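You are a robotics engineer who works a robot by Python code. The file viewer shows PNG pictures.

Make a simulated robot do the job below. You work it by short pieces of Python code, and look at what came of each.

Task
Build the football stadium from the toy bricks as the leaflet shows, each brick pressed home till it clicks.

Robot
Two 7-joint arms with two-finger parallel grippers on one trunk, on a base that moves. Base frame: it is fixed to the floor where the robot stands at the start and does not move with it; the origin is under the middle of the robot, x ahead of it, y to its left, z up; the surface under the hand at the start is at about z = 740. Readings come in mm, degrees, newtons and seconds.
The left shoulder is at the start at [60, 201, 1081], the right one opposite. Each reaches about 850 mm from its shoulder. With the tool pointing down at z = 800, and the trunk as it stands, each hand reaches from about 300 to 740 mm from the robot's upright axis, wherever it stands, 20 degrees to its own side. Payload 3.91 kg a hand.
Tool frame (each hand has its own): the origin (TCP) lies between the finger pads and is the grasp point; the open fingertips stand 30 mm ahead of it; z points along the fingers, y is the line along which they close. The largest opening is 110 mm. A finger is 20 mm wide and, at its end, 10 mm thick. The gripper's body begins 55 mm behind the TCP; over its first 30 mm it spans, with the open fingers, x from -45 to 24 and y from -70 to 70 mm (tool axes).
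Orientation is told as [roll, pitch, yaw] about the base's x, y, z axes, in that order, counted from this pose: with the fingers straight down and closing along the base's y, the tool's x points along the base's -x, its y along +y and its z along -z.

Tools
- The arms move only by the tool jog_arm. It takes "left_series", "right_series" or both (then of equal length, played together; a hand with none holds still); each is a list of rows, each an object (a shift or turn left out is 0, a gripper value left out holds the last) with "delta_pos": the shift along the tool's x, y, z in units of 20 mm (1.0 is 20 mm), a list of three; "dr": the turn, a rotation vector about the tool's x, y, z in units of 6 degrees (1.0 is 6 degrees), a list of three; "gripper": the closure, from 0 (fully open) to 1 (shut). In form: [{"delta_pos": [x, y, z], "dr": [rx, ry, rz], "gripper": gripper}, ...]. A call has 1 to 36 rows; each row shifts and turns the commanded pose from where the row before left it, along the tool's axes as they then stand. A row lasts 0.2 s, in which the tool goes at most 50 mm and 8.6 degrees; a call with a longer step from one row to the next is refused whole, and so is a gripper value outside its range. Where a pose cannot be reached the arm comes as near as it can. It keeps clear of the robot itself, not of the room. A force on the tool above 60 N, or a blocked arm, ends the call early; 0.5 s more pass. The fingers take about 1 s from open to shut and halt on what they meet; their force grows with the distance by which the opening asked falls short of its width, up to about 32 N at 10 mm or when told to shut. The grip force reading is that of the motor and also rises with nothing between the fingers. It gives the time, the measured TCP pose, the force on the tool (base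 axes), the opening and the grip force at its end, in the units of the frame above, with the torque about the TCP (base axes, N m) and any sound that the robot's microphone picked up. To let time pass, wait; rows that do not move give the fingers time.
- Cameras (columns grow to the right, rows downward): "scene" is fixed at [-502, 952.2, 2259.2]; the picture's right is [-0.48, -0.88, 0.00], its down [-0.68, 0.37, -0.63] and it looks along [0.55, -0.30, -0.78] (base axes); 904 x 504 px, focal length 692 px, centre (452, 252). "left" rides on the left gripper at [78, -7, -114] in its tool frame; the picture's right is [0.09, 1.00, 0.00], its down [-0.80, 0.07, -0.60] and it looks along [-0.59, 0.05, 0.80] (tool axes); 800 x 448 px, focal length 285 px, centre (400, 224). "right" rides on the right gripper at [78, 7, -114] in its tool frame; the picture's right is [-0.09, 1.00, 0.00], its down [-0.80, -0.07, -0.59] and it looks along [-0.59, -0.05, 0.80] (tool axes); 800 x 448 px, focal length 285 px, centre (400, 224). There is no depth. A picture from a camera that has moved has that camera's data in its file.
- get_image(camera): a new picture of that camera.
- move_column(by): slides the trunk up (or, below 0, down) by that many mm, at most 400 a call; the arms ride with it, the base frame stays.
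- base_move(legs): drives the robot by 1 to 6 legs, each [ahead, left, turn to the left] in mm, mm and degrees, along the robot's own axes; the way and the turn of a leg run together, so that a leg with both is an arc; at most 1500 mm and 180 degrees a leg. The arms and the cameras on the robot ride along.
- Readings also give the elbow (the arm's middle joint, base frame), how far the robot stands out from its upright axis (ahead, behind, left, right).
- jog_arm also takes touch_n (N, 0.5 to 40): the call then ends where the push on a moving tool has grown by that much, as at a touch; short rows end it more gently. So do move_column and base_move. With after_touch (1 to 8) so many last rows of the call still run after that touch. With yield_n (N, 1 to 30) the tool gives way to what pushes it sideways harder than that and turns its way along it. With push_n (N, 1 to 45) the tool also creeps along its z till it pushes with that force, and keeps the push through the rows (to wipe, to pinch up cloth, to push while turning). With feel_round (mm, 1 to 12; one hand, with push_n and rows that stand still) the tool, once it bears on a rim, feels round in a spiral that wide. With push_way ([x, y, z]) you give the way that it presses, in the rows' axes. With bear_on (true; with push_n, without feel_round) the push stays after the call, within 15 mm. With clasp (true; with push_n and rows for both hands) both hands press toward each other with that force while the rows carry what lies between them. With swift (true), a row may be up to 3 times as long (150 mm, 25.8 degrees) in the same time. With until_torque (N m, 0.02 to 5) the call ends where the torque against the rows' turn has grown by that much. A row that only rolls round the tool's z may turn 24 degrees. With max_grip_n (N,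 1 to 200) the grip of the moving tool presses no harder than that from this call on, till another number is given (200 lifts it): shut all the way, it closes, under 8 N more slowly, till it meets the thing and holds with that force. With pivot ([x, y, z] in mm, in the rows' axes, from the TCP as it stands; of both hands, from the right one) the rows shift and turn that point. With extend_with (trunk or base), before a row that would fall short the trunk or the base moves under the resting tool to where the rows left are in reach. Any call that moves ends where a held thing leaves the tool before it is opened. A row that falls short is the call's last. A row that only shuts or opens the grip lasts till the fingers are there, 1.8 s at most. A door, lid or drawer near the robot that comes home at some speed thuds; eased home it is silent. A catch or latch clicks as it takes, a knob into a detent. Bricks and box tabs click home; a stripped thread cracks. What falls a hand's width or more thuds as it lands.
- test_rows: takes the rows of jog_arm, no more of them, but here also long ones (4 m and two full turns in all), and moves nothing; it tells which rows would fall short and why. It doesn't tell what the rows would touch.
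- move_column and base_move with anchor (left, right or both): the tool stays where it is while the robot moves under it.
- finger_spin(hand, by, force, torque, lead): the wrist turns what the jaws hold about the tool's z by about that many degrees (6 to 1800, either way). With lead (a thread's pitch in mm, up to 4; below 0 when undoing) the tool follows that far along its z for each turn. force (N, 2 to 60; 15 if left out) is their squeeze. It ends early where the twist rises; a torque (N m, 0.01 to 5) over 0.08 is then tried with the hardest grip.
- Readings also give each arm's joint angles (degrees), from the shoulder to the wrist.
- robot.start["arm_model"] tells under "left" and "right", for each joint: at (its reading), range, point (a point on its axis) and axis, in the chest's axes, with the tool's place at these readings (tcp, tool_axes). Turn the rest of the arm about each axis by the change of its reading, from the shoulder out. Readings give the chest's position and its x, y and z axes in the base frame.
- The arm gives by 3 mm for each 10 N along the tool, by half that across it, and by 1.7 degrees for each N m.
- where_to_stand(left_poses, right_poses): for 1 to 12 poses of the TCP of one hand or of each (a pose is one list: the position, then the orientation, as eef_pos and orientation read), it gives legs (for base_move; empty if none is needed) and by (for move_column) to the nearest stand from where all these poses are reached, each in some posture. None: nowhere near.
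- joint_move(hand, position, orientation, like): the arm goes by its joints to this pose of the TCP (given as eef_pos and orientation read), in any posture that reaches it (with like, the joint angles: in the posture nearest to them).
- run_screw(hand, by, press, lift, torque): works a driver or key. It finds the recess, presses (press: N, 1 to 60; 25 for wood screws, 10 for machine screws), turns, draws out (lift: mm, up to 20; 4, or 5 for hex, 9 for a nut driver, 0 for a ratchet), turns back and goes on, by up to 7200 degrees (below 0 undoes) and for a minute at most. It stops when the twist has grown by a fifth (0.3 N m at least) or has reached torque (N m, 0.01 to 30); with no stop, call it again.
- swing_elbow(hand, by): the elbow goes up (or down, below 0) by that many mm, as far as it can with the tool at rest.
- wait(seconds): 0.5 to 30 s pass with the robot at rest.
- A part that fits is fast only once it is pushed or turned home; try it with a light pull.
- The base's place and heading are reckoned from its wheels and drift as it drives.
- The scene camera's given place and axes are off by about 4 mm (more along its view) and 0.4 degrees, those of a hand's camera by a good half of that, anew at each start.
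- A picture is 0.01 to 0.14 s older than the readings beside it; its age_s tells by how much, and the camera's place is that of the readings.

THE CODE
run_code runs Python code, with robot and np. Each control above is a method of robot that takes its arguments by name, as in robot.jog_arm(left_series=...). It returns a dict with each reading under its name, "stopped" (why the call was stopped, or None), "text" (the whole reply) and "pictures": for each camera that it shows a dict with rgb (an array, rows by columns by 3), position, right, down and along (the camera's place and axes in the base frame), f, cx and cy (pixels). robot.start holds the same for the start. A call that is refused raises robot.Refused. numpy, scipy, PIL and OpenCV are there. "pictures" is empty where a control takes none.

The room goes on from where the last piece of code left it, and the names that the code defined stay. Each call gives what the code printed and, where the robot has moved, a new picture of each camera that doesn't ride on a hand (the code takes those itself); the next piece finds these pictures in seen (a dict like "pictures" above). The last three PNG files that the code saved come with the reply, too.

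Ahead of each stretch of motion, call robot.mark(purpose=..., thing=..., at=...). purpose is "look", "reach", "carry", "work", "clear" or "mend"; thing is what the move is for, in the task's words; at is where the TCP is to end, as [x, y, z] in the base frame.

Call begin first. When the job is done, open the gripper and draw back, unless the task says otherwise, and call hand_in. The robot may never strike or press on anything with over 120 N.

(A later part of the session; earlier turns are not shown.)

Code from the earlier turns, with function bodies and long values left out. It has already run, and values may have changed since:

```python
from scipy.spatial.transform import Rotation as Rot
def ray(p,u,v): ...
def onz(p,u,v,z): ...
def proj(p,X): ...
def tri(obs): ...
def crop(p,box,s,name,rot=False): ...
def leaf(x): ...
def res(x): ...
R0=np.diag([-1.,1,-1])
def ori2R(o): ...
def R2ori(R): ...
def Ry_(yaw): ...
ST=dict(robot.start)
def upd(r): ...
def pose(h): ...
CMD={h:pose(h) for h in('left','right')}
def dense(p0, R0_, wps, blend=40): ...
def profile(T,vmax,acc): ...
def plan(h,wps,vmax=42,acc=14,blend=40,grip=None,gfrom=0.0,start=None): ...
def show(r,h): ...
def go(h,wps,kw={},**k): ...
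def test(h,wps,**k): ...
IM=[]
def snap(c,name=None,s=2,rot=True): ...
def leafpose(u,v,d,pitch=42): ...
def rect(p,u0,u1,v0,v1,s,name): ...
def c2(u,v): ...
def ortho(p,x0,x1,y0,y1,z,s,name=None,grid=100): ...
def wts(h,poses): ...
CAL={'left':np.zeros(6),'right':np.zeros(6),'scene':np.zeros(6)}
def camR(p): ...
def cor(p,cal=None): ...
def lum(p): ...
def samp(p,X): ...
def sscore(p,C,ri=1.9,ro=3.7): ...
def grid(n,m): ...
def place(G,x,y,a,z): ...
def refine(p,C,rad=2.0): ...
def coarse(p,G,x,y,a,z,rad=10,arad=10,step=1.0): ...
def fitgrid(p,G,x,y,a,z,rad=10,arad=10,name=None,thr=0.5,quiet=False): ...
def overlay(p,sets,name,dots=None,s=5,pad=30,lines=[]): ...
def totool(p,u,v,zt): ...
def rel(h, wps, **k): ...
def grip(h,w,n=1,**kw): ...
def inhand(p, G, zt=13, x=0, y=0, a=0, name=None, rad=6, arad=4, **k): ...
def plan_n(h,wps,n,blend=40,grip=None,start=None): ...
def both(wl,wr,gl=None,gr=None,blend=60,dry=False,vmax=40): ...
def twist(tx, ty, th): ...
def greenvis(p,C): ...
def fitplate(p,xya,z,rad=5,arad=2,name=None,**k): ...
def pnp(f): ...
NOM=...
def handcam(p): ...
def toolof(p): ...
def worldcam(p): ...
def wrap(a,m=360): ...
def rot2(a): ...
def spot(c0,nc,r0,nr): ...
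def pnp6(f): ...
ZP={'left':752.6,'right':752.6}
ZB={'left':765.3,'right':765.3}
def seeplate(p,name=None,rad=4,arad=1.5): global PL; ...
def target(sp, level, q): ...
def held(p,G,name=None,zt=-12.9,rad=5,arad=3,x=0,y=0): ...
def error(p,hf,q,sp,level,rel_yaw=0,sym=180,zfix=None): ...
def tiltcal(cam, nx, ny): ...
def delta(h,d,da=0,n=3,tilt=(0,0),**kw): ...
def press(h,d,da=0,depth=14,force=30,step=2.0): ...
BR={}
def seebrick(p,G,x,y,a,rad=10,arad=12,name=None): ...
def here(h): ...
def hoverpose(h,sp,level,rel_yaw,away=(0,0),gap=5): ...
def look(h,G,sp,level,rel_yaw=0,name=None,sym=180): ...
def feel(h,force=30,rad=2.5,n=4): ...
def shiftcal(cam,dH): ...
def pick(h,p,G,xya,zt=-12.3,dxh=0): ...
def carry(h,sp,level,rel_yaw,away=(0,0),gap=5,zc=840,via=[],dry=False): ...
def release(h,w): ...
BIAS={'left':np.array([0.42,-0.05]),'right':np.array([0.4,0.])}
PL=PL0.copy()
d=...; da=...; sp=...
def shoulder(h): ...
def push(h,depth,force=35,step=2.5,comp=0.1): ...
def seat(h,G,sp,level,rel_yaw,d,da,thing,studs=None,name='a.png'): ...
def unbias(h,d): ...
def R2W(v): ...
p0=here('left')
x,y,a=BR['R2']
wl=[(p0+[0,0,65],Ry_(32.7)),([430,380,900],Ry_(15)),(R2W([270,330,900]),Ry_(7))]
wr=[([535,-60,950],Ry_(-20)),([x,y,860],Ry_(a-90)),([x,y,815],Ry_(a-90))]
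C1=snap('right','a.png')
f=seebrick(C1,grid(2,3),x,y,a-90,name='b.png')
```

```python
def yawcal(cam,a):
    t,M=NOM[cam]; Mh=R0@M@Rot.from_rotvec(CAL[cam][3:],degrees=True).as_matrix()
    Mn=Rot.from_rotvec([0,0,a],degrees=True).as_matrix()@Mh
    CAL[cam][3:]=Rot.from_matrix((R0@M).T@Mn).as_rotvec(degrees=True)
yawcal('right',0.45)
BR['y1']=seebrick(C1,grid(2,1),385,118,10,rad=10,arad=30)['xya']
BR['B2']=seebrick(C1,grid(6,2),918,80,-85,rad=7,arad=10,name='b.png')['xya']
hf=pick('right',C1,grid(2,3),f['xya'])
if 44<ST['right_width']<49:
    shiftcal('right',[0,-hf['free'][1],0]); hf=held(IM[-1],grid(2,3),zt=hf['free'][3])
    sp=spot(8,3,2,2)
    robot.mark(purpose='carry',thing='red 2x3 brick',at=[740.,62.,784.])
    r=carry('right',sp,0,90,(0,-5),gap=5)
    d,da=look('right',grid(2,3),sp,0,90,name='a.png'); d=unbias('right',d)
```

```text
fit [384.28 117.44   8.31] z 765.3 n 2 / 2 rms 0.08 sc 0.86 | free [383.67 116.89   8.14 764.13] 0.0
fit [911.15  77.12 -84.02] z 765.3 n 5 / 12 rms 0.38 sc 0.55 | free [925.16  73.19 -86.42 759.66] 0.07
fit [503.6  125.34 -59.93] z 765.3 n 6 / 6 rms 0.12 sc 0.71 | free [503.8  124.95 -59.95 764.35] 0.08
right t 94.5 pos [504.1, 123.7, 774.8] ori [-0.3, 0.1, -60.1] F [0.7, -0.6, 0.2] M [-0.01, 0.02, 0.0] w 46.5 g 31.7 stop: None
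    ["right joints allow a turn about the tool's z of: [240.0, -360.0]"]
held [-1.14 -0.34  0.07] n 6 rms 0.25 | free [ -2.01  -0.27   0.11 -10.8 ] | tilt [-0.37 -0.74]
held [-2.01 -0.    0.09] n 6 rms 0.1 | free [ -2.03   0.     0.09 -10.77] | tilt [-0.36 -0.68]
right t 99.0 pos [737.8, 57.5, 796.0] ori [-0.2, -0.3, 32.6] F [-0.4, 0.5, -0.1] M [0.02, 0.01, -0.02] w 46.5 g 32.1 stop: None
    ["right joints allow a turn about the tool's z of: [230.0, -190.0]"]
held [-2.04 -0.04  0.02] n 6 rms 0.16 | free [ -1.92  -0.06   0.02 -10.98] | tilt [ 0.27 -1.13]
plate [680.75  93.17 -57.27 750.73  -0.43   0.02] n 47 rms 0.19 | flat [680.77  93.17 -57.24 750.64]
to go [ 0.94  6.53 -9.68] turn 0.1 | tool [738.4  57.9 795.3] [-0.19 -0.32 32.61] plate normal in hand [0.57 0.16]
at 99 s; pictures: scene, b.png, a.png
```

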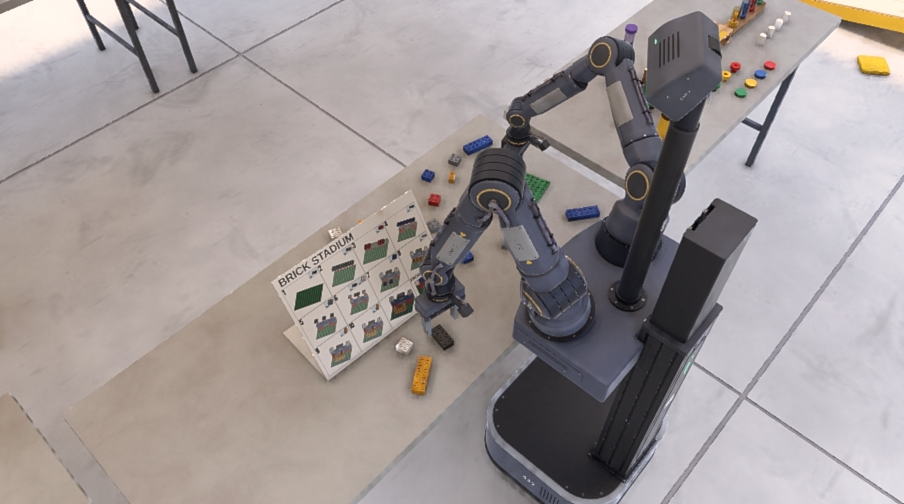

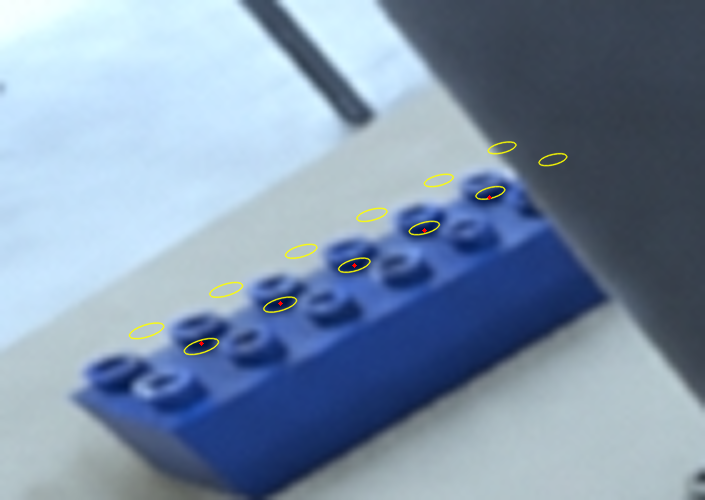

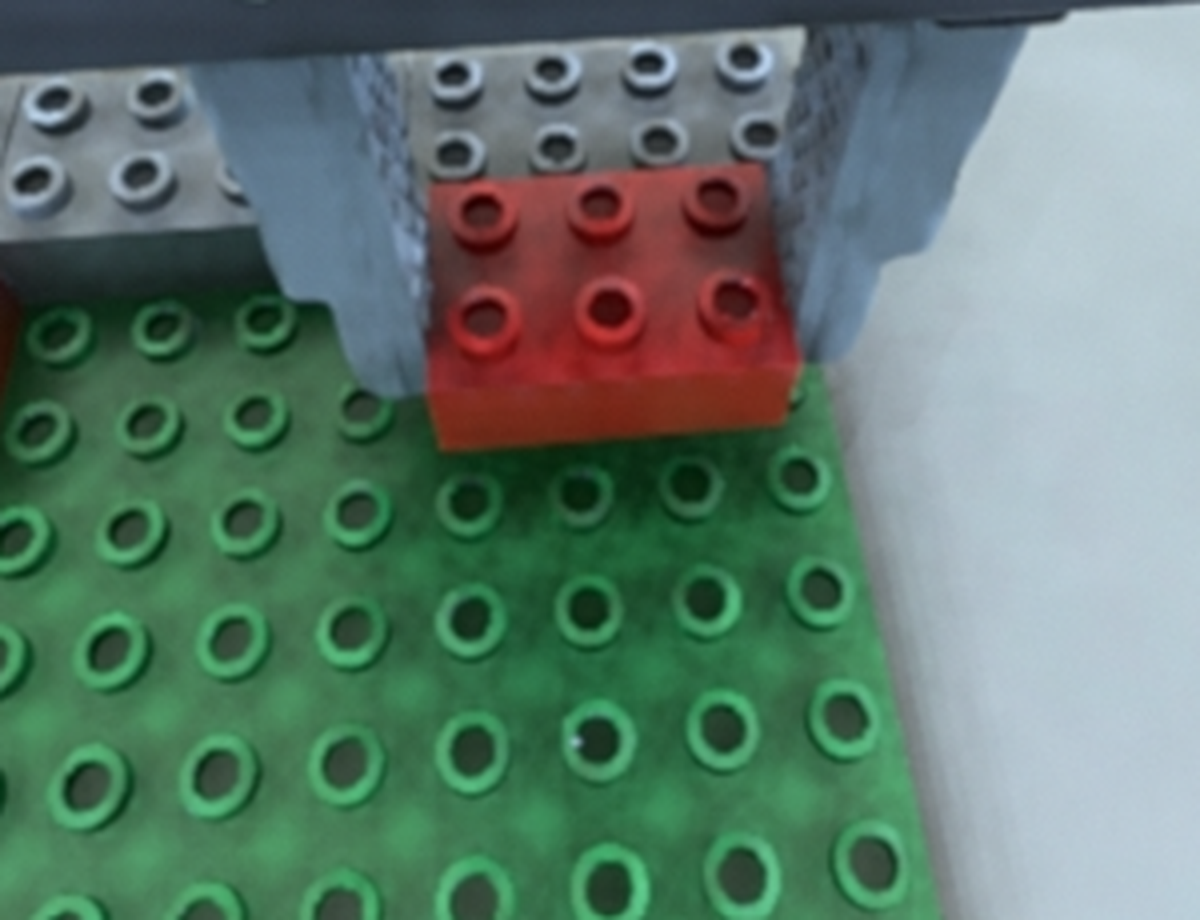

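```python
tiltcal('right',0.2,0.3); ZP['right']=751.3; ZB['right']=764.2
hf=held(IM[-1],grid(2,3),zt=-11); shiftcal('right',[0,-hf['free'][1],0])
d,da=look('right',grid(2,3),sp,0,90); d=unbias('right',d)
ok=seat('right',grid(2,3),sp,0,90,d,da,'red 2x3 brick')
```

```text
held [-1.31  0.61 -0.13] n 6 rms 0.18 | free [ -1.45   0.62  -0.12 -10.76] | tilt [ 0.41 -1.36]
held [-1.45  0.01 -0.12] n 6 rms 0.17 | free [ -1.41   0.01  -0.12 -10.84] | tilt [ 0.38 -1.43]
plate [681.1   93.67 -57.27 751.19  -0.08   0.  ] n 47 rms 0.19 | flat [681.11  93.67 -57.27 751.17]
to go [ 0.9   6.69 -9.52] turn 0.23 | tool [738.4  57.9 795.3] [-0.19 -0.32 32.61] plate normal in hand [ 0.36 -0.13]
right t 99.9 pos [738.0, 64.1, 786.2] ori [-0.2, -0.3, 32.6] F [0.2, -0.1, -0.2] M [-0.02, 0.03, 0.0] w 46.5 g 31.6 stop: None
    ["right joints allow a turn about the tool's z of: [230.0, -190.0]"]
held [-1.4   0.01 -0.13] n 6 rms 0.15 | free [ -1.48   0.01  -0.12 -10.69] | tilt [ 0.46 -1.13]
plate [680.    93.77 -57.26 751.28  -0.1    0.09] n 45 rms 0.21 | flat [680.    93.77 -57.26 751.27]
to go [ 0.32  0.62 -0.3 ] turn 0.24 | tool [737.9  64.2 785.9] [-0.22 -0.28 32.62] plate normal in hand [ 0.4  -0.19]
right t 100.6 pos [737.9, 65.6, 784.3] ori [-0.2, -0.3, 32.6] F [-1.0, -1.3, 5.5] M [-0.07, 0.05, 0.02] w 46.5 g 32.0 stop: None
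    ["right joints allow a turn about the tool's z of: [230.0, -190.0]"]
held [-1.48  0.   -0.13] n 6 rms 0.15 | free [ -1.44  -0.    -0.13 -10.76] | tilt [ 0.27 -0.99]
plate [680.02  94.24 -57.31 750.24   0.     0.11] n 44 rms 0.21 | flat [680.02  94.24 -57.31 750.26]
to go [0.06 0.1  1.07] turn 0.25 | tool [738.2  65.1 783.5] [-0.2  -0.27 32.57] plate normal in hand [ 0.36 -0.26]
right t 101.6 pos [738.7, 65.7, 781.1] ori [-0.4, -0.3, 32.6] F [0.0, -3.0, 19.2] M [-0.08, 0.12, 0.03] w 46.5 g 31.7 stop: None
    ["right joints allow a turn about the tool's z of: [230.0, -190.0]"]
right t 102.2 pos [738.8, 65.6, 780.9] ori [-0.2, -0.3, 32.6] F [-1.4, -4.5, 28.4] M [0.01, 0.34, 0.04] w 46.5 g 32.0 stop: None
    ["right joints allow a turn about the tool's z of: [230.0, -190.0]", 'heard: click']
held [-1.43 -0.02 -0.16] n 6 rms 0.16 | free [ -1.36  -0.03  -0.16 -10.89] | tilt [ 0.42 -0.97]
plate [679.8   94.37 -57.31 750.82  -0.07   0.05] n 44 rms 0.2 | flat [679.8   94.37 -57.3  750.81]
to go [-0.06  0.05  4.53] turn 0.25 | tool [738.   65.3 780.9] [-0.22 -0.27 32.61] plate normal in hand [ 0.35 -0.18]
CLICK [-0.06  0.05  4.53]
at 102 s; pictures: scene, a.png
```

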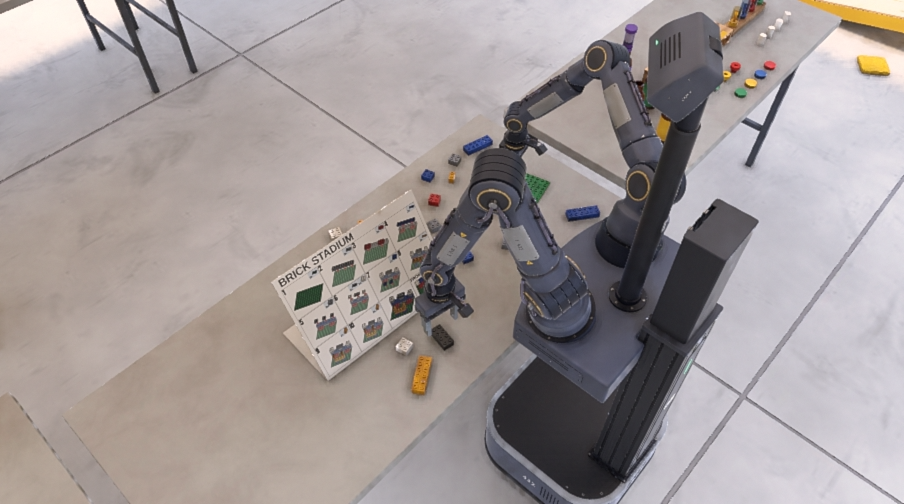

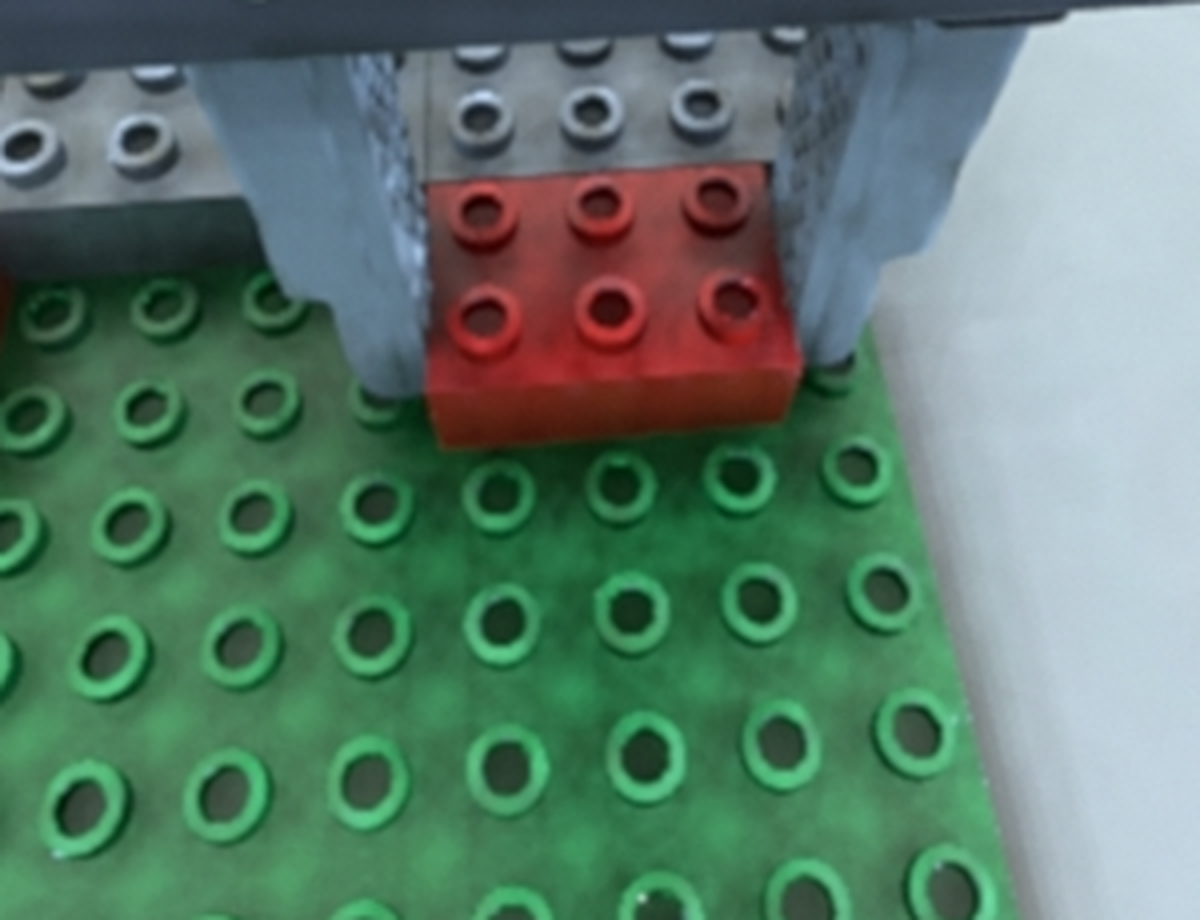

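```python
def goto(h,x,y,yaw,w,thing,zc=850,via=[],late=0.25,zh=815):
    p0,Rm=pose(h); wps=[([p0[0],p0[1],max(p0[2]+50,zc)],Rm)]+via+[([x,y,max(zc,zh+30)],Ry_(yaw)),([x,y,zh],Ry_(yaw))]
    CMD[h]=pose(h); rows,_=plan(h,wps+[([x,y,775],Ry_(yaw))],blend=30); t=robot.test_rows(**{h+'_series':rows[:36]})['text']
    if 'every row is in reach' not in t: print(t); return None
    robot.mark(purpose='reach',thing=thing,at=[float(x),float(y),777.])
    r=rel(h,wps,grip=w,gfrom=late,blend=30); return snap(h,'a.png')
robot.mark(purpose='clear',thing='red 2x3 brick',at=[738.,65.,850.])
r=release('right',66)
x,y,a=BR['B1']; x-=1.5
C1=goto('right',x,y,a,52,'blue 2x6 brick'); f=seebrick(C1,grid(6,2),x,y,a,rad=7,name='b.png')
```

```text
right t 103.2 pos [737.2, 65.0, 782.7] ori [-0.2, -0.2, 32.6] F [-0.3, 0.1, -0.2] M [0.0, -0.01, -0.01] w 66.5 g 0.0 stop: None
    ["right joints allow a turn about the tool's z of: [230.0, -190.0]"]
right t 106.0 pos [509.0, -39.2, 814.5] ori [0.2, -0.2, 71.9] F [0.0, -0.1, -0.1] M [0.0, 0.03, 0.02] w 52.6 g 0.0 stop: None
    ["right joints allow a turn about the tool's z of: [160.0, -180.0]"]
fit [509.04 -37.11  72.1 ] z 764.2 n 12 / 12 rms 0.16 sc 0.77 | free [509.03 -37.14  72.1  764.3 ] 0.16
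at 106 s; pictures: scene, a.png, b.png
```

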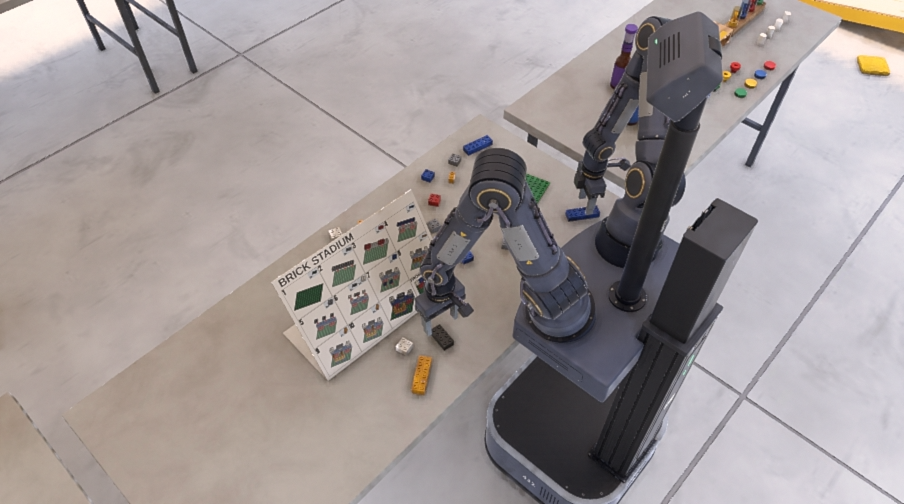

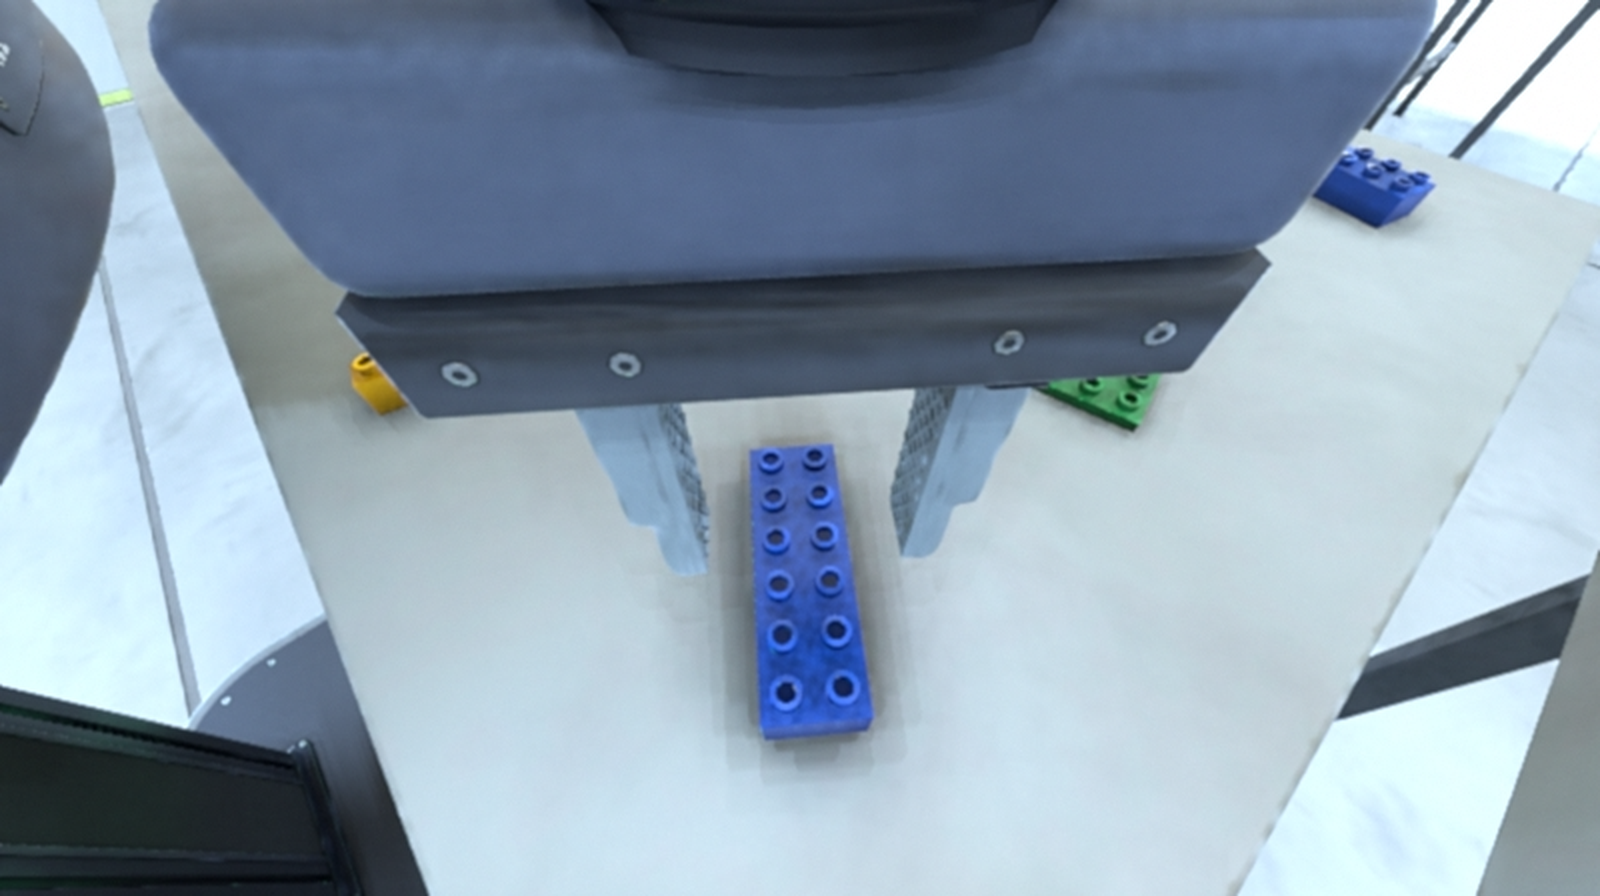

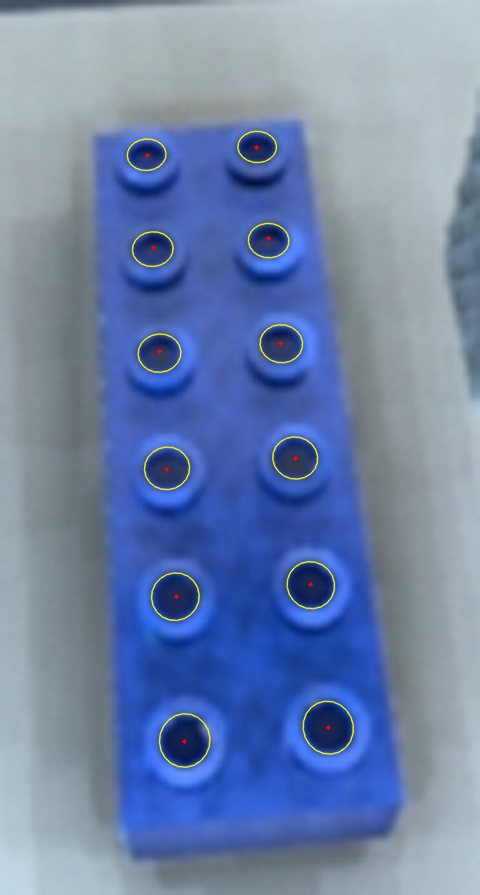

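```python
hf=pick('right',C1,grid(6,2),f['xya'])
if 28<ST['right_width']<33:
    sp=spot(0,6,0,2)
    robot.mark(purpose='carry',thing='blue 2x6 brick',at=[708.,168.,801.])
    r=carry('right',sp,1,180,gap=6,zc=850)
    d,da=look('right',grid(6,2),sp,1,180,name='a.png'); d=unbias('right',d)
    f,q=seeplate(IM[-1],'b.png')
```

```text
fit [509.04 -37.11  72.09] z 764.2 n 12 / 12 rms 0.16 sc 0.76 | free [509.02 -37.16  72.09 764.33] 0.16
right t 108.5 pos [508.9, -34.2, 776.0] ori [-0.2, -0.1, 72.4] F [0.3, 1.1, 1.0] M [0.04, -0.03, 0.01] w 30.8 g 31.6 stop: None
    ["right joints allow a turn about the tool's z of: [160.0, -260.0]"]
held [-2.97 -0.02  0.07] n 10 rms 0.19 | free [ -2.99  -0.01   0.06 -12.25] | tilt [ 1.21 -0.14]
right t 111.6 pos [705.6, 171.4, 812.6] ori [0.3, -0.2, 122.5] F [0.8, -0.6, -0.8] M [0.0, 0.02, -0.01] w 30.8 g 31.9 stop: None
    ["right joints allow a turn about the tool's z of: [310.0, -120.0]"]
held [-3.12  0.    0.15] n 10 rms 0.23 | free [ -3.03  -0.     0.15 -12.48] | tilt [-0.05 -0.33]
plate [680.78  94.64 -57.29 750.94   0.12  -0.24] n 41 rms 0.12 | flat [680.69  94.65 -57.29 750.59]
to go [ 2.06  0.59 -5.1 ] turn 0.04 | tool [705.1 171.6 811.7] [  0.32  -0.08 122.52] plate normal in hand [0.11 0.58]
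plate [680.78  94.64 -57.29 750.94   0.12  -0.24] n 41 rms 0.12 | flat [680.69  94.65 -57.29 750.59]
at 112 s; pictures: scene, a.png, b.png
```

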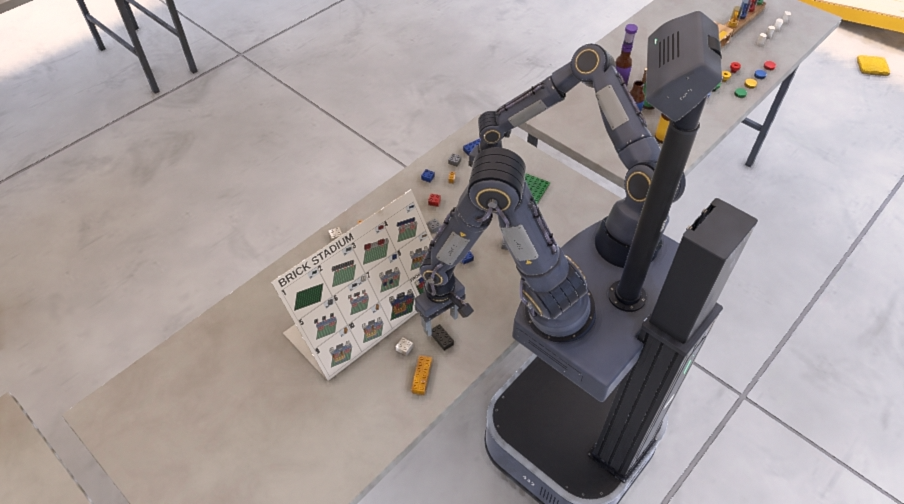

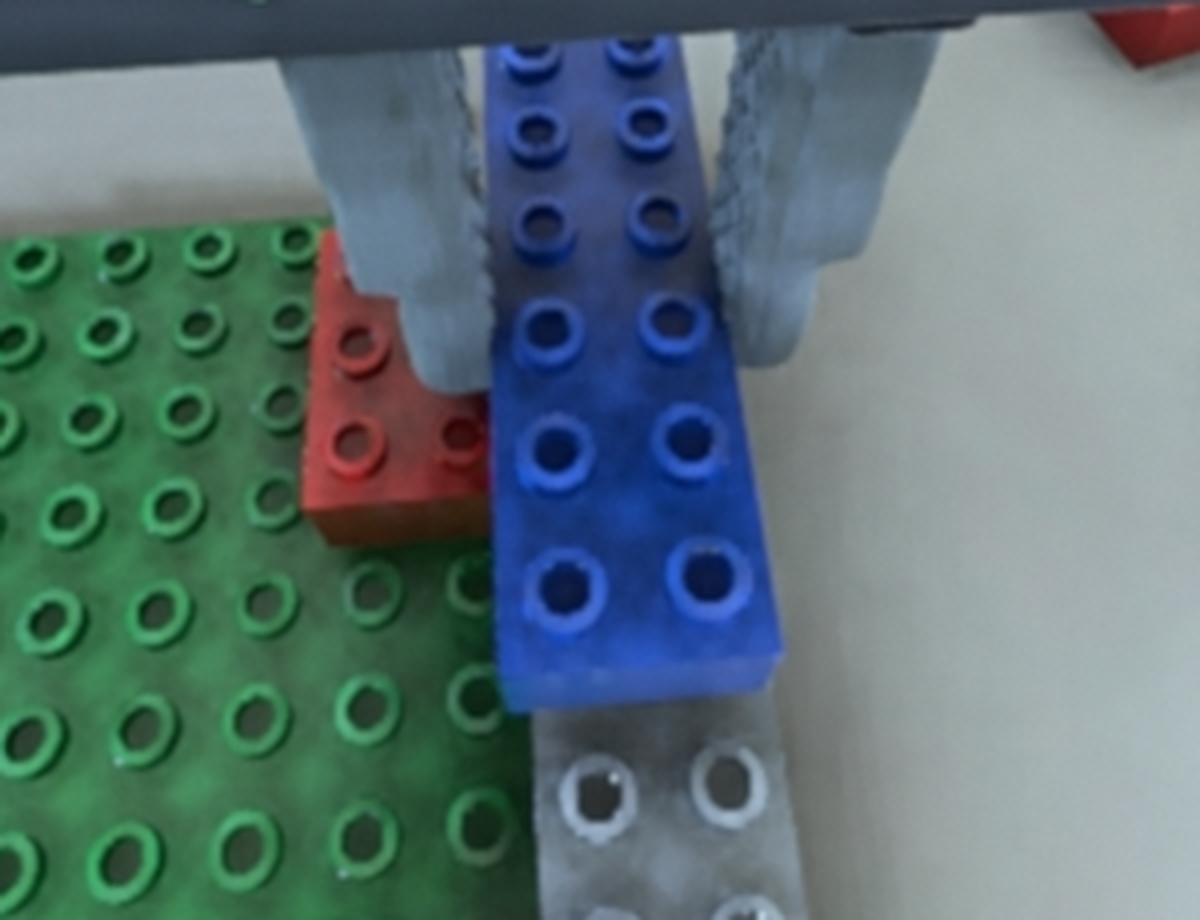

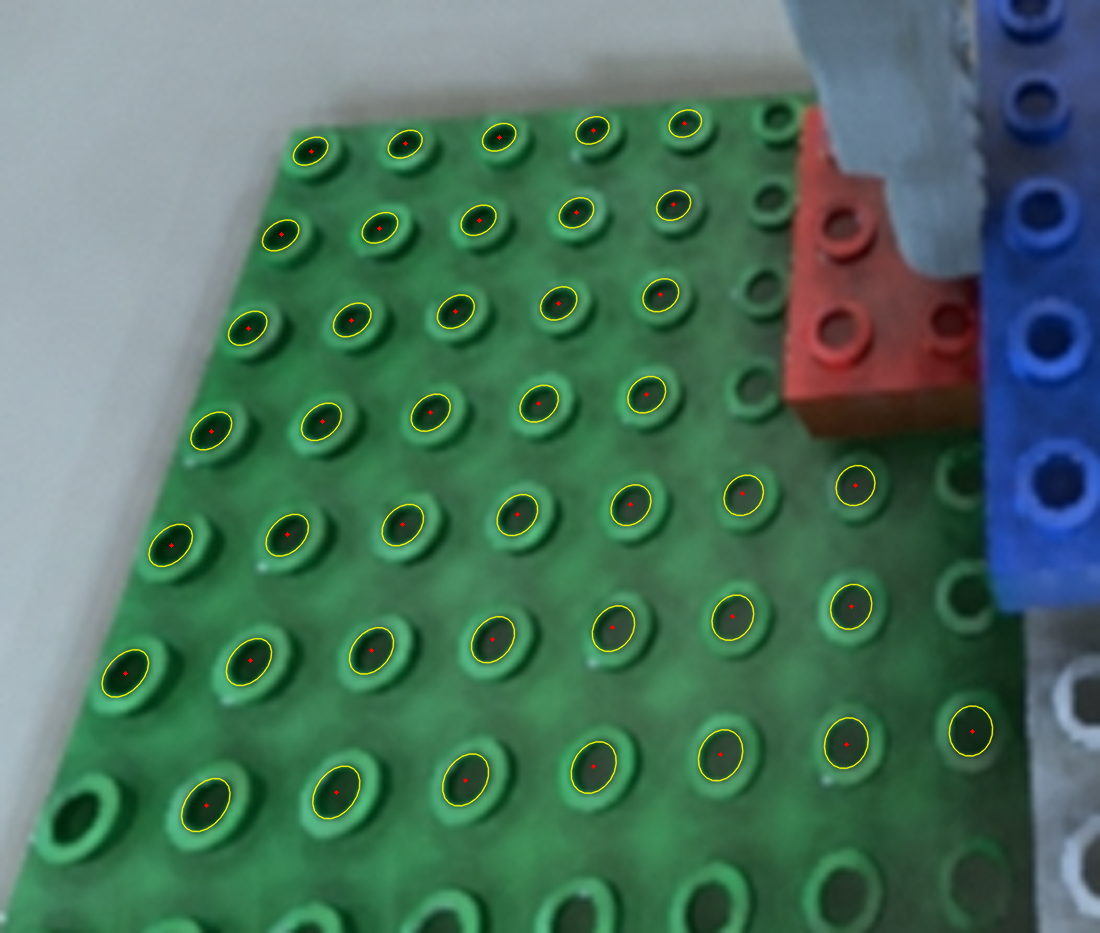

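```python
BIAS['right']=np.array([0.2,0.])
ok=seat('right',grid(6,2),sp,1,180,d,da,'blue 2x6 brick')
```

```text
right t 112.5 pos [708.2, 171.9, 808.8] ori [0.3, -0.2, 122.5] F [0.7, -0.4, -0.4] M [-0.04, 0.01, 0.0] w 30.8 g 31.7 stop: None
    ["right joints allow a turn about the tool's z of: [310.0, -120.0]"]
held [-3.04 -0.01  0.14] n 10 rms 0.24 | free [ -3.05  -0.     0.14 -12.47] | tilt [-0.01 -0.29]
plate [680.83  95.47 -57.31 751.09   0.13  -0.2 ] n 43 rms 0.13 | flat [680.76  95.48 -57.31 750.82]
to go [-0.02  0.7  -1.87] turn 0.08 | tool [707.3 172.3 808.6] [  0.34  -0.15 122.47] plate normal in hand [0.15 0.57]
right t 113.5 pos [709.0, 171.9, 805.2] ori [0.3, -0.2, 122.5] F [-1.8, -0.5, 5.8] M [0.0, 0.03, 0.0] w 30.8 g 31.7 stop: None
    ["right joints allow a turn about the tool's z of: [310.0, -120.0]"]
held [-3.04 -0.    0.14] n 10 rms 0.23 | free [ -3.05  -0.     0.14 -12.45] | tilt [-0.01 -0.25]
plate [681.58  94.55 -57.35 751.13   0.07  -0.23] n 37 rms 0.13 | flat [681.51  94.56 -57.35 750.85]
to go [-0.33  0.15  1.17] turn -0.0 | tool [708.4 171.9 805.5] [  0.32  -0.2  122.51] plate normal in hand [0.27 0.55]
right t 115.1 pos [707.0, 172.6, 802.3] ori [-0.1, 0.1, 122.5] F [-2.9, -1.6, 34.5] M [-0.2, 0.01, -0.06] w 30.8 g 32.1 stop: None
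    ["right joints allow a turn about the tool's z of: [310.0, -120.0]", 'heard: click']
held [-3.03  0.    0.19] n 10 rms 0.23 | free [ -3.12   0.01   0.19 -12.26] | tilt [ 0.13 -0.61]
plate [680.57  95.03 -57.37 751.63  -0.    -0.27] n 42 rms 0.15 | flat [680.48  95.02 -57.38 751.23]
to go [-0.34  0.21  4.66] turn -0.04 | tool [707.1 172.4 802.2] [ -0.05   0.09 122.48] plate normal in hand [0.06 0.18]
CLICK [-0.23  0.04  4.66]
at 115 s; pictures: scene, a.png
```

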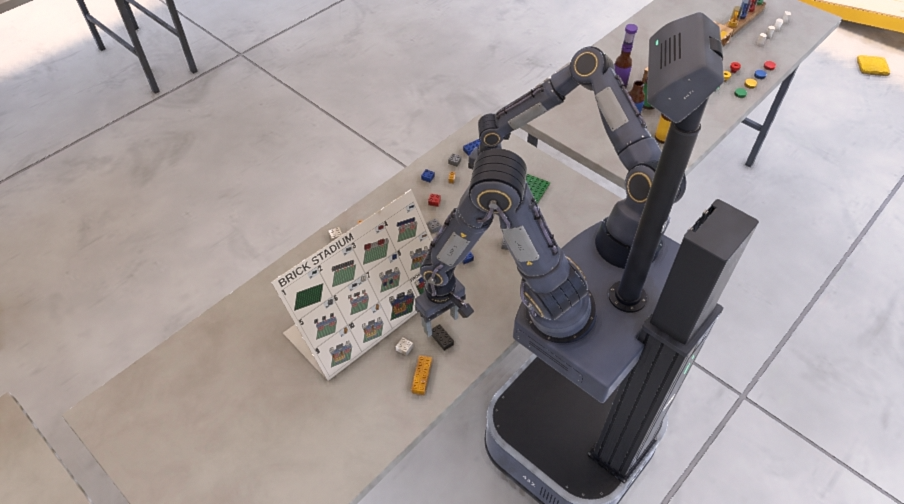

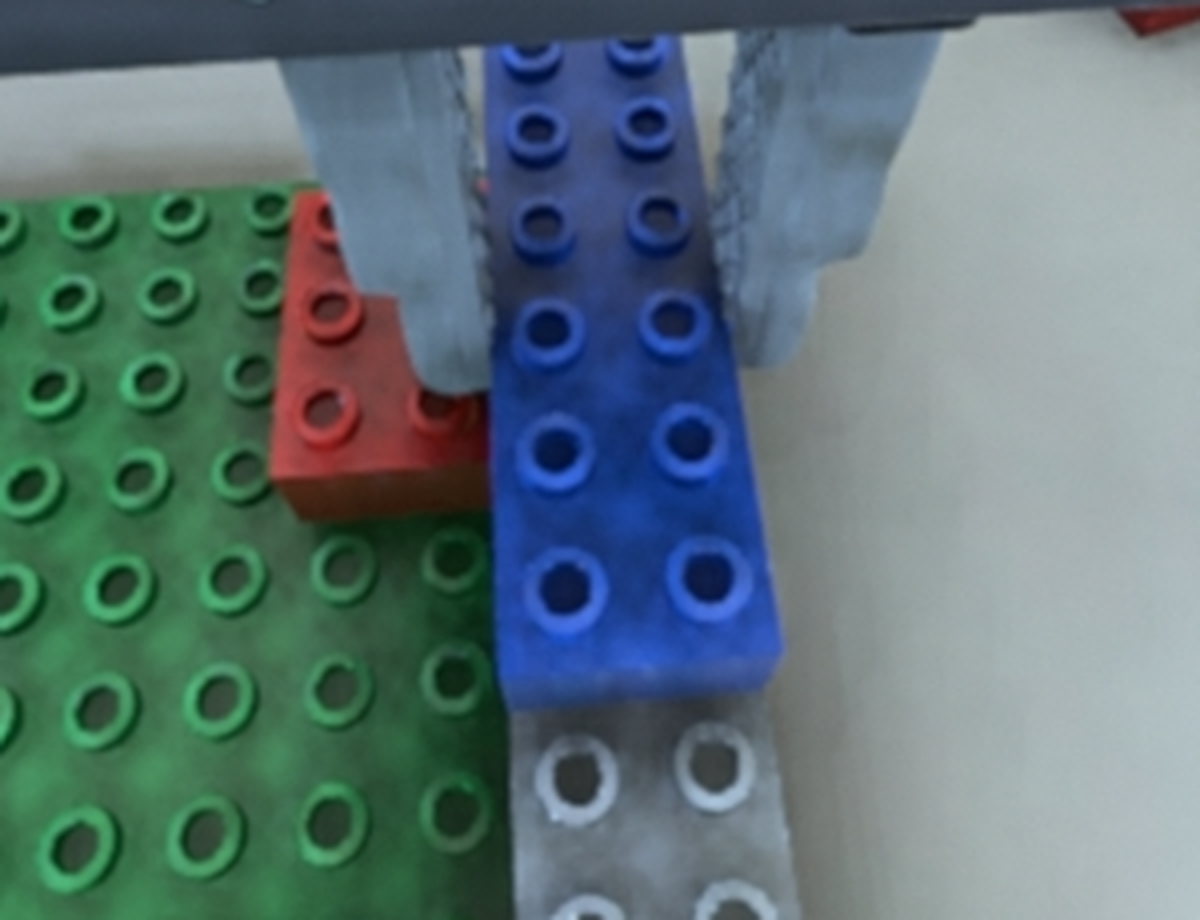

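```python
robot.mark(purpose='clear',thing='blue 2x6 brick',at=[790.,100.,860.])
r=release('right',52); p0=here('right')
r=rel('right',[(p0+[0,0,55],Ry_(122.5)),([865,65,850],Ry_(95))],blend=35)
robot.mark(purpose='reach',thing='blue 2x6 brick',at=[917.,83.,777.])
r=upd(robot.base_move(legs=[[55.,0,0]])); show(r,'right'); print(ST['robot x, y, heading'],ST['left_eef_pos'])
C1=snap('right','a.png'); f=seebrick(C1,grid(6,2),917,83,95,rad=14,name='b.png')
```

```text
right t 116.0 pos [706.7, 169.8, 802.7] ori [0.0, 0.1, 122.5] F [0.2, 0.3, 0.7] M [-0.01, 0.02, 0.01] w 52.5 g 0.1 stop: None
    ["right joints allow a turn about the tool's z of: [310.0, -120.0]"]
right t 118.3 pos [866.6, 66.4, 850.2] ori [0.5, 0.0, 95.2] F [-0.4, 0.7, 0.2] M [0.02, 0.03, 0.02] w 52.5 g 0.1 stop: None
    ["right joints allow a turn about the tool's z of: [260.0, -110.0]"]
right t 119.5 pos [918.4, 82.3, 848.8] ori [0.5, 0.1, 95.2] F [0.4, -0.2, 0.1] M [-0.02, 0.0, -0.04] w 52.5 g 0.0 stop: None
[209.1, 164.4, 19.2] [355.4, 564.1, 895.9]
fit [912.65  83.03  94.49] z 764.2 n 12 / 12 rms 0.12 sc 0.69 | free [912.65  83.    94.49 764.29] 0.11
at 120 s; pictures: scene, a.png, b.png
```

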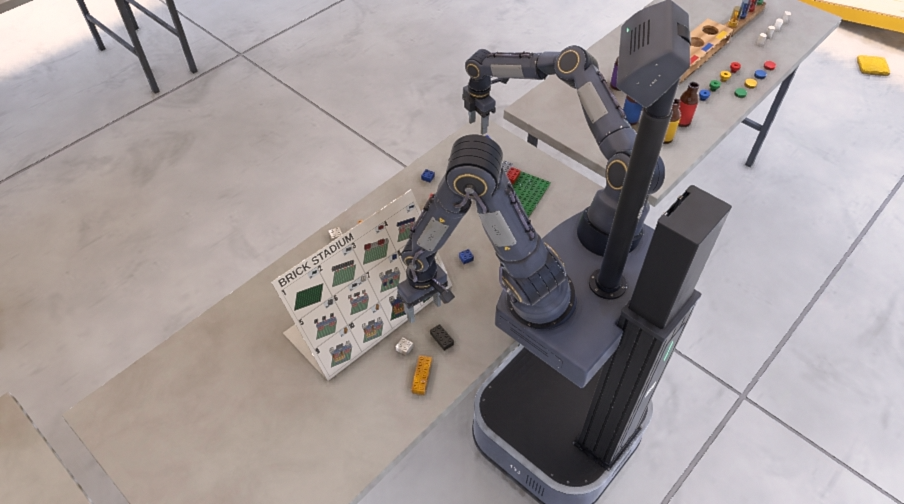

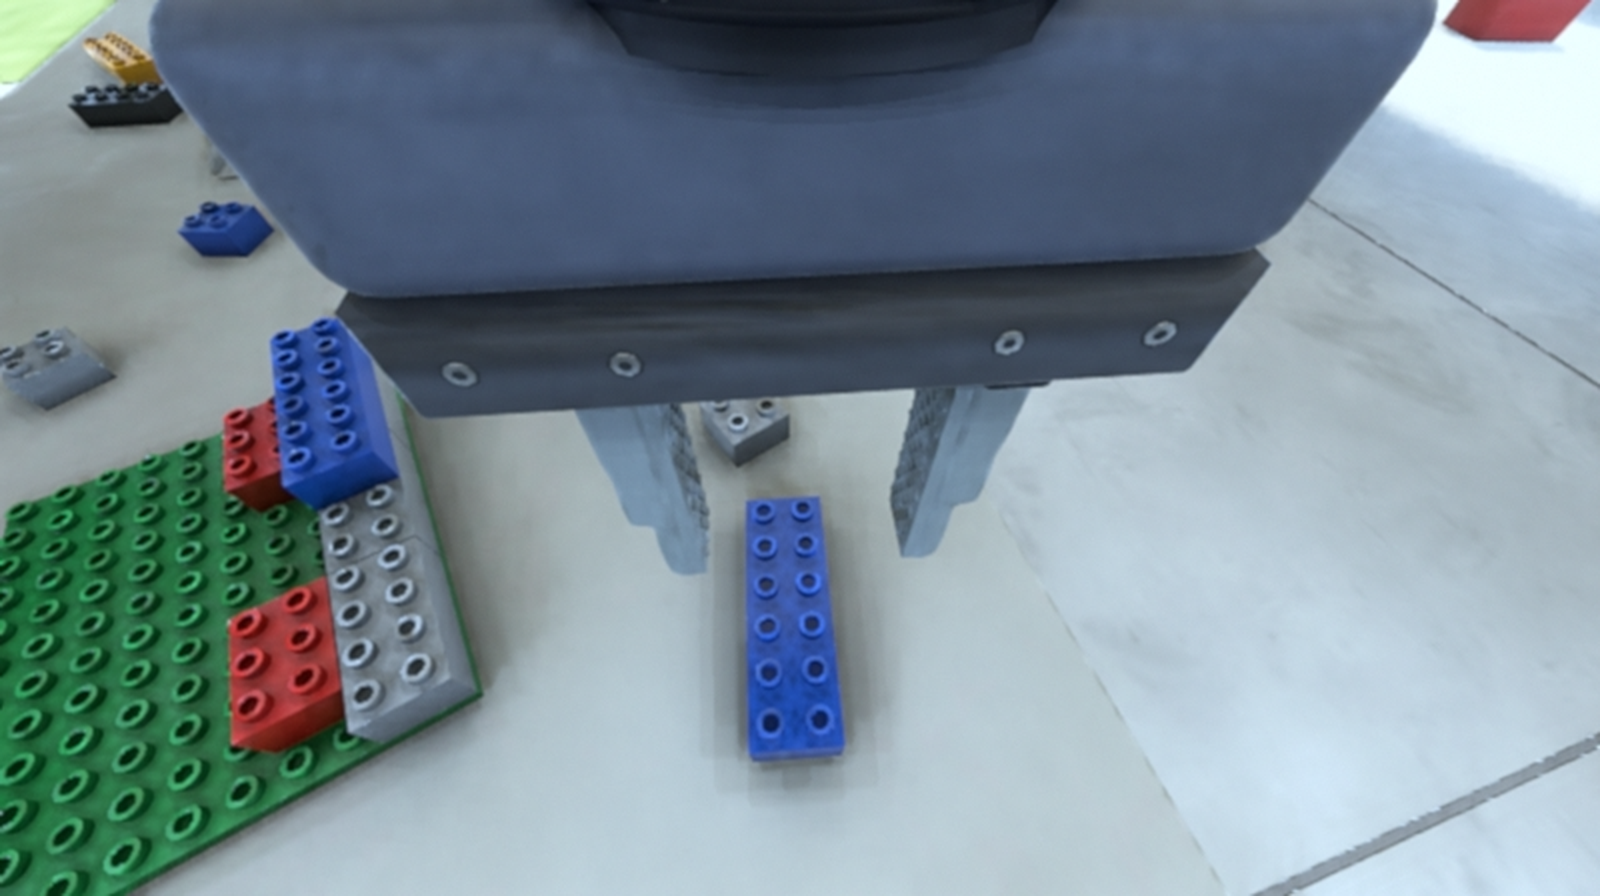

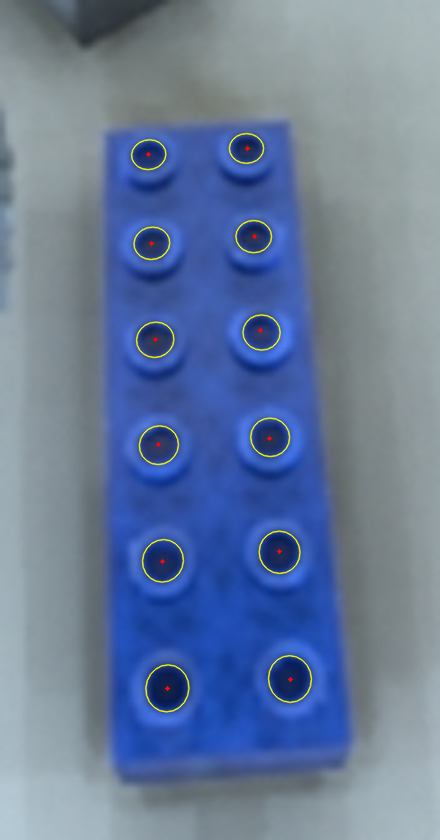

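```python
f_,q=seeplate(C1,rad=6)
hf=pick('right',C1,grid(6,2),f['xya'])
if 28<ST['right_width']<33:
    sp=spot(6,6,0,2)
    robot.mark(purpose='carry',thing='blue 2x6 brick',at=[760.,88.,801.])
    r=carry('right',sp,1,180,(5,0),gap=6,zc=850)
    d,da=look('right',grid(6,2),sp,1,180,name='a.png'); d=unbias('right',d)
```

```text
plate [680.25  92.84 -57.42 751.32   0.07   0.01] n 46 rms 0.15 | flat [680.35  92.83 -57.39 751.4 ]
fit [912.65  83.03  94.5 ] z 764.2 n 12 / 12 rms 0.11 sc 0.7 | free [912.65  83.    94.5  764.28] 0.11
right t 122.5 pos [910.9, 80.8, 777.5] ori [-0.1, -0.1, 94.7] F [-0.8, -0.2, 0.0] M [0.02, -0.02, -0.02] w 30.2 g 32.0 stop: None
    ["right joints allow a turn about the tool's z of: [260.0, -110.0]"]
held [-0.1   0.02  0.06] n 10 rms 0.26 | free [  0.3   -0.01   0.04 -13.15] | tilt [-0.13 -0.04]
right t 125.1 pos [764.7, 82.1, 809.8] ori [0.1, -0.1, 122.5] F [1.7, 0.8, -0.3] M [0.0, 0.04, 0.01] w 30.2 g 32.2 stop: None
    ["right joints allow a turn about the tool's z of: [330.0, -110.0]"]
held [ 0.18 -0.    0.07] n 10 rms 0.22 | free [  0.05   0.01   0.08 -12.86] | tilt [ 0.26 -0.65]
plate [680.6   92.75 -57.39 750.2    0.09   0.09] n 38 rms 0.12 | flat [680.65  92.75 -57.37 750.23]
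to go [-4.37  4.26 -4.46] turn 0.07 | tool [764.9  82.5 810.3] [  0.16  -0.02 122.46] plate normal in hand [-0.11  0.13]
at 125 s; pictures: scene, a.png
```

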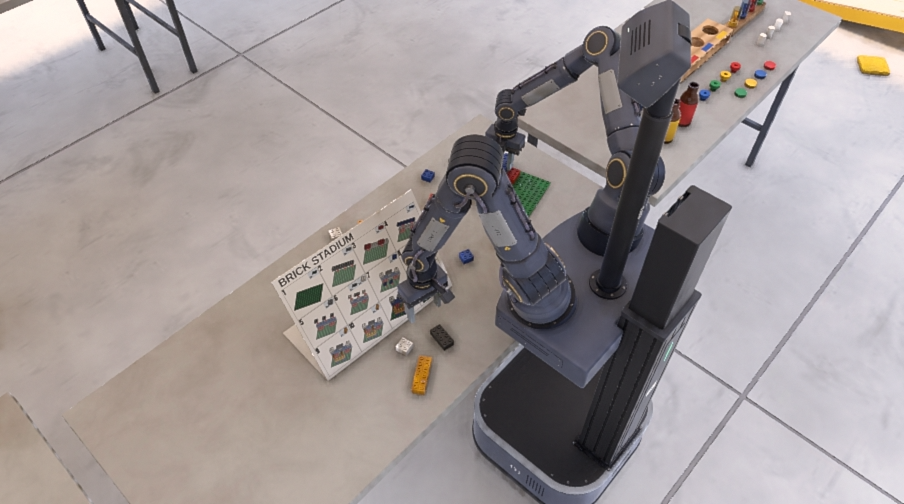

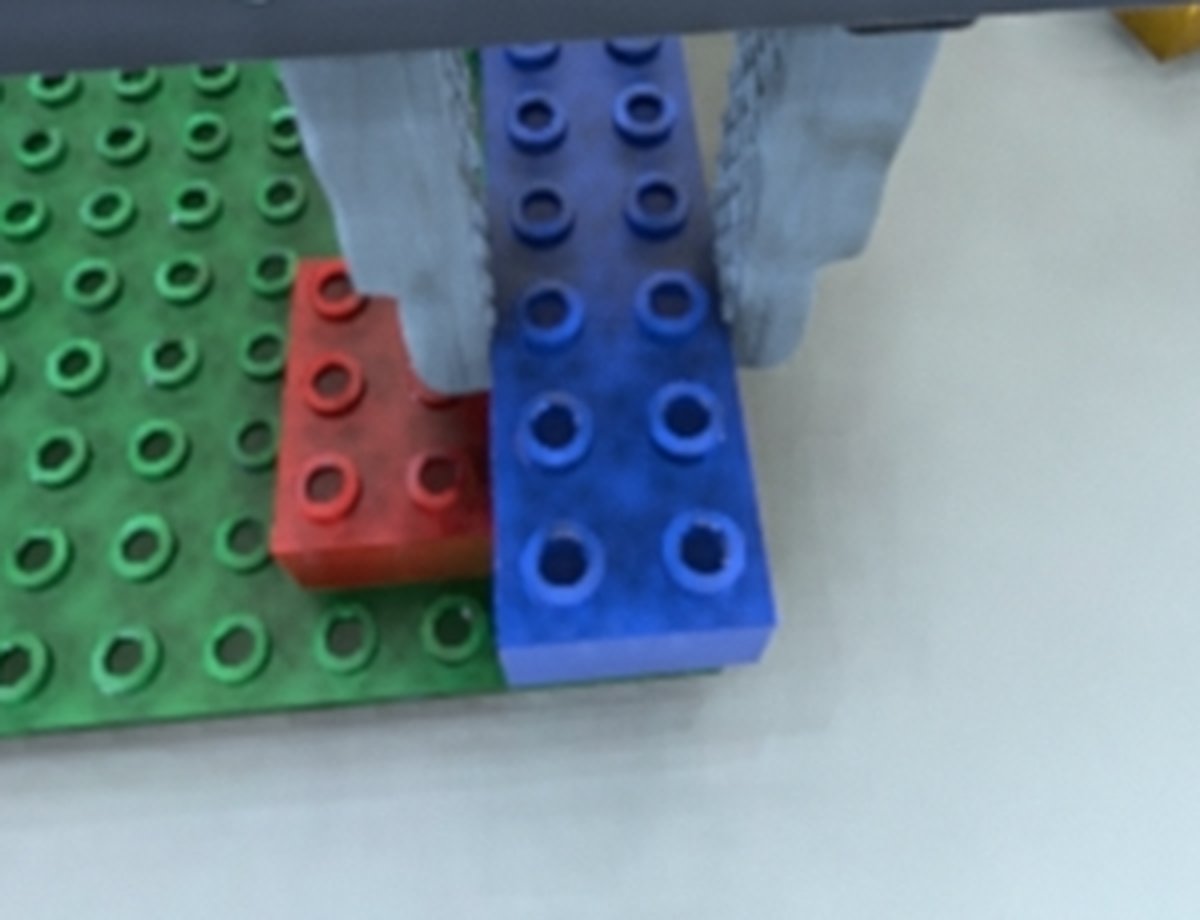

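```python
ok=seat('right',grid(6,2),sp,1,180,d,da,'blue 2x6 brick')
```

```text
right t 126.0 pos [759.8, 85.9, 809.6] ori [0.1, 0.0, 122.4] F [0.3, -0.4, -0.8] M [-0.05, -0.03, -0.02] w 30.2 g 32.5 stop: None
    ["right joints allow a turn about the tool's z of: [330.0, -110.0]"]
held [0.04 0.01 0.08] n 10 rms 0.21 | free [  0.05   0.01   0.08 -12.87] | tilt [ 0.43 -0.64]
plate [680.79  93.48 -57.35 750.97   0.07  -0.02] n 39 rms 0.12 | flat [680.79  93.48 -57.34 750.92]
to go [ 0.65  0.45 -2.26] turn 0.19 | tool [760.   87.1 809. ] [  0.13   0.01 122.37] plate normal in hand [-0.05  0.19]
right t 126.8 pos [759.6, 87.3, 806.8] ori [0.1, 0.0, 122.5] F [-0.9, -2.9, 7.6] M [0.0, 0.05, -0.01] w 30.2 g 31.9 stop: None
    ["right joints allow a turn about the tool's z of: [330.0, -110.0]"]
held [0.05 0.01 0.07] n 10 rms 0.21 | free [  0.05   0.01   0.07 -12.86] | tilt [ 0.46 -0.59]
plate [680.11  93.87 -57.51 750.55   0.12  -0.2 ] n 38 rms 0.11 | flat [680.01  93.89 -57.5  750.27]
to go [-0.33  0.08  0.88] turn -0.02 | tool [760.2  87.7 805.7] [  0.1    0.03 122.45] plate normal in hand [-0.03  0.34]
right t 128.5 pos [761.0, 88.0, 801.5] ori [0.0, 0.4, 122.5] F [-1.9, -7.9, 35.9] M [-0.14, 0.16, 0.01] w 30.2 g 31.5 stop: None
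    ["right joints allow a turn about the tool's z of: [330.0, -110.0]", 'heard: click']
held [-0.01  0.01 -0.03] n 10 rms 0.22 | free [ -0.2    0.03  -0.03 -12.45] | tilt [ 0.52 -1.  ]
plate [680.78  94.4  -57.45 750.27   0.08  -0.15] n 37 rms 0.14 | flat [680.72  94.41 -57.44 750.1 ]
to go [-0.51  0.38  4.17] turn 0.1 | tool [760.8  88.4 801.6] [ -0.01   0.47 122.48] plate normal in hand [-0.45  0.16]
CLICK [-0.41  0.21  4.17]
at 129 s; pictures: scene, a.png
```

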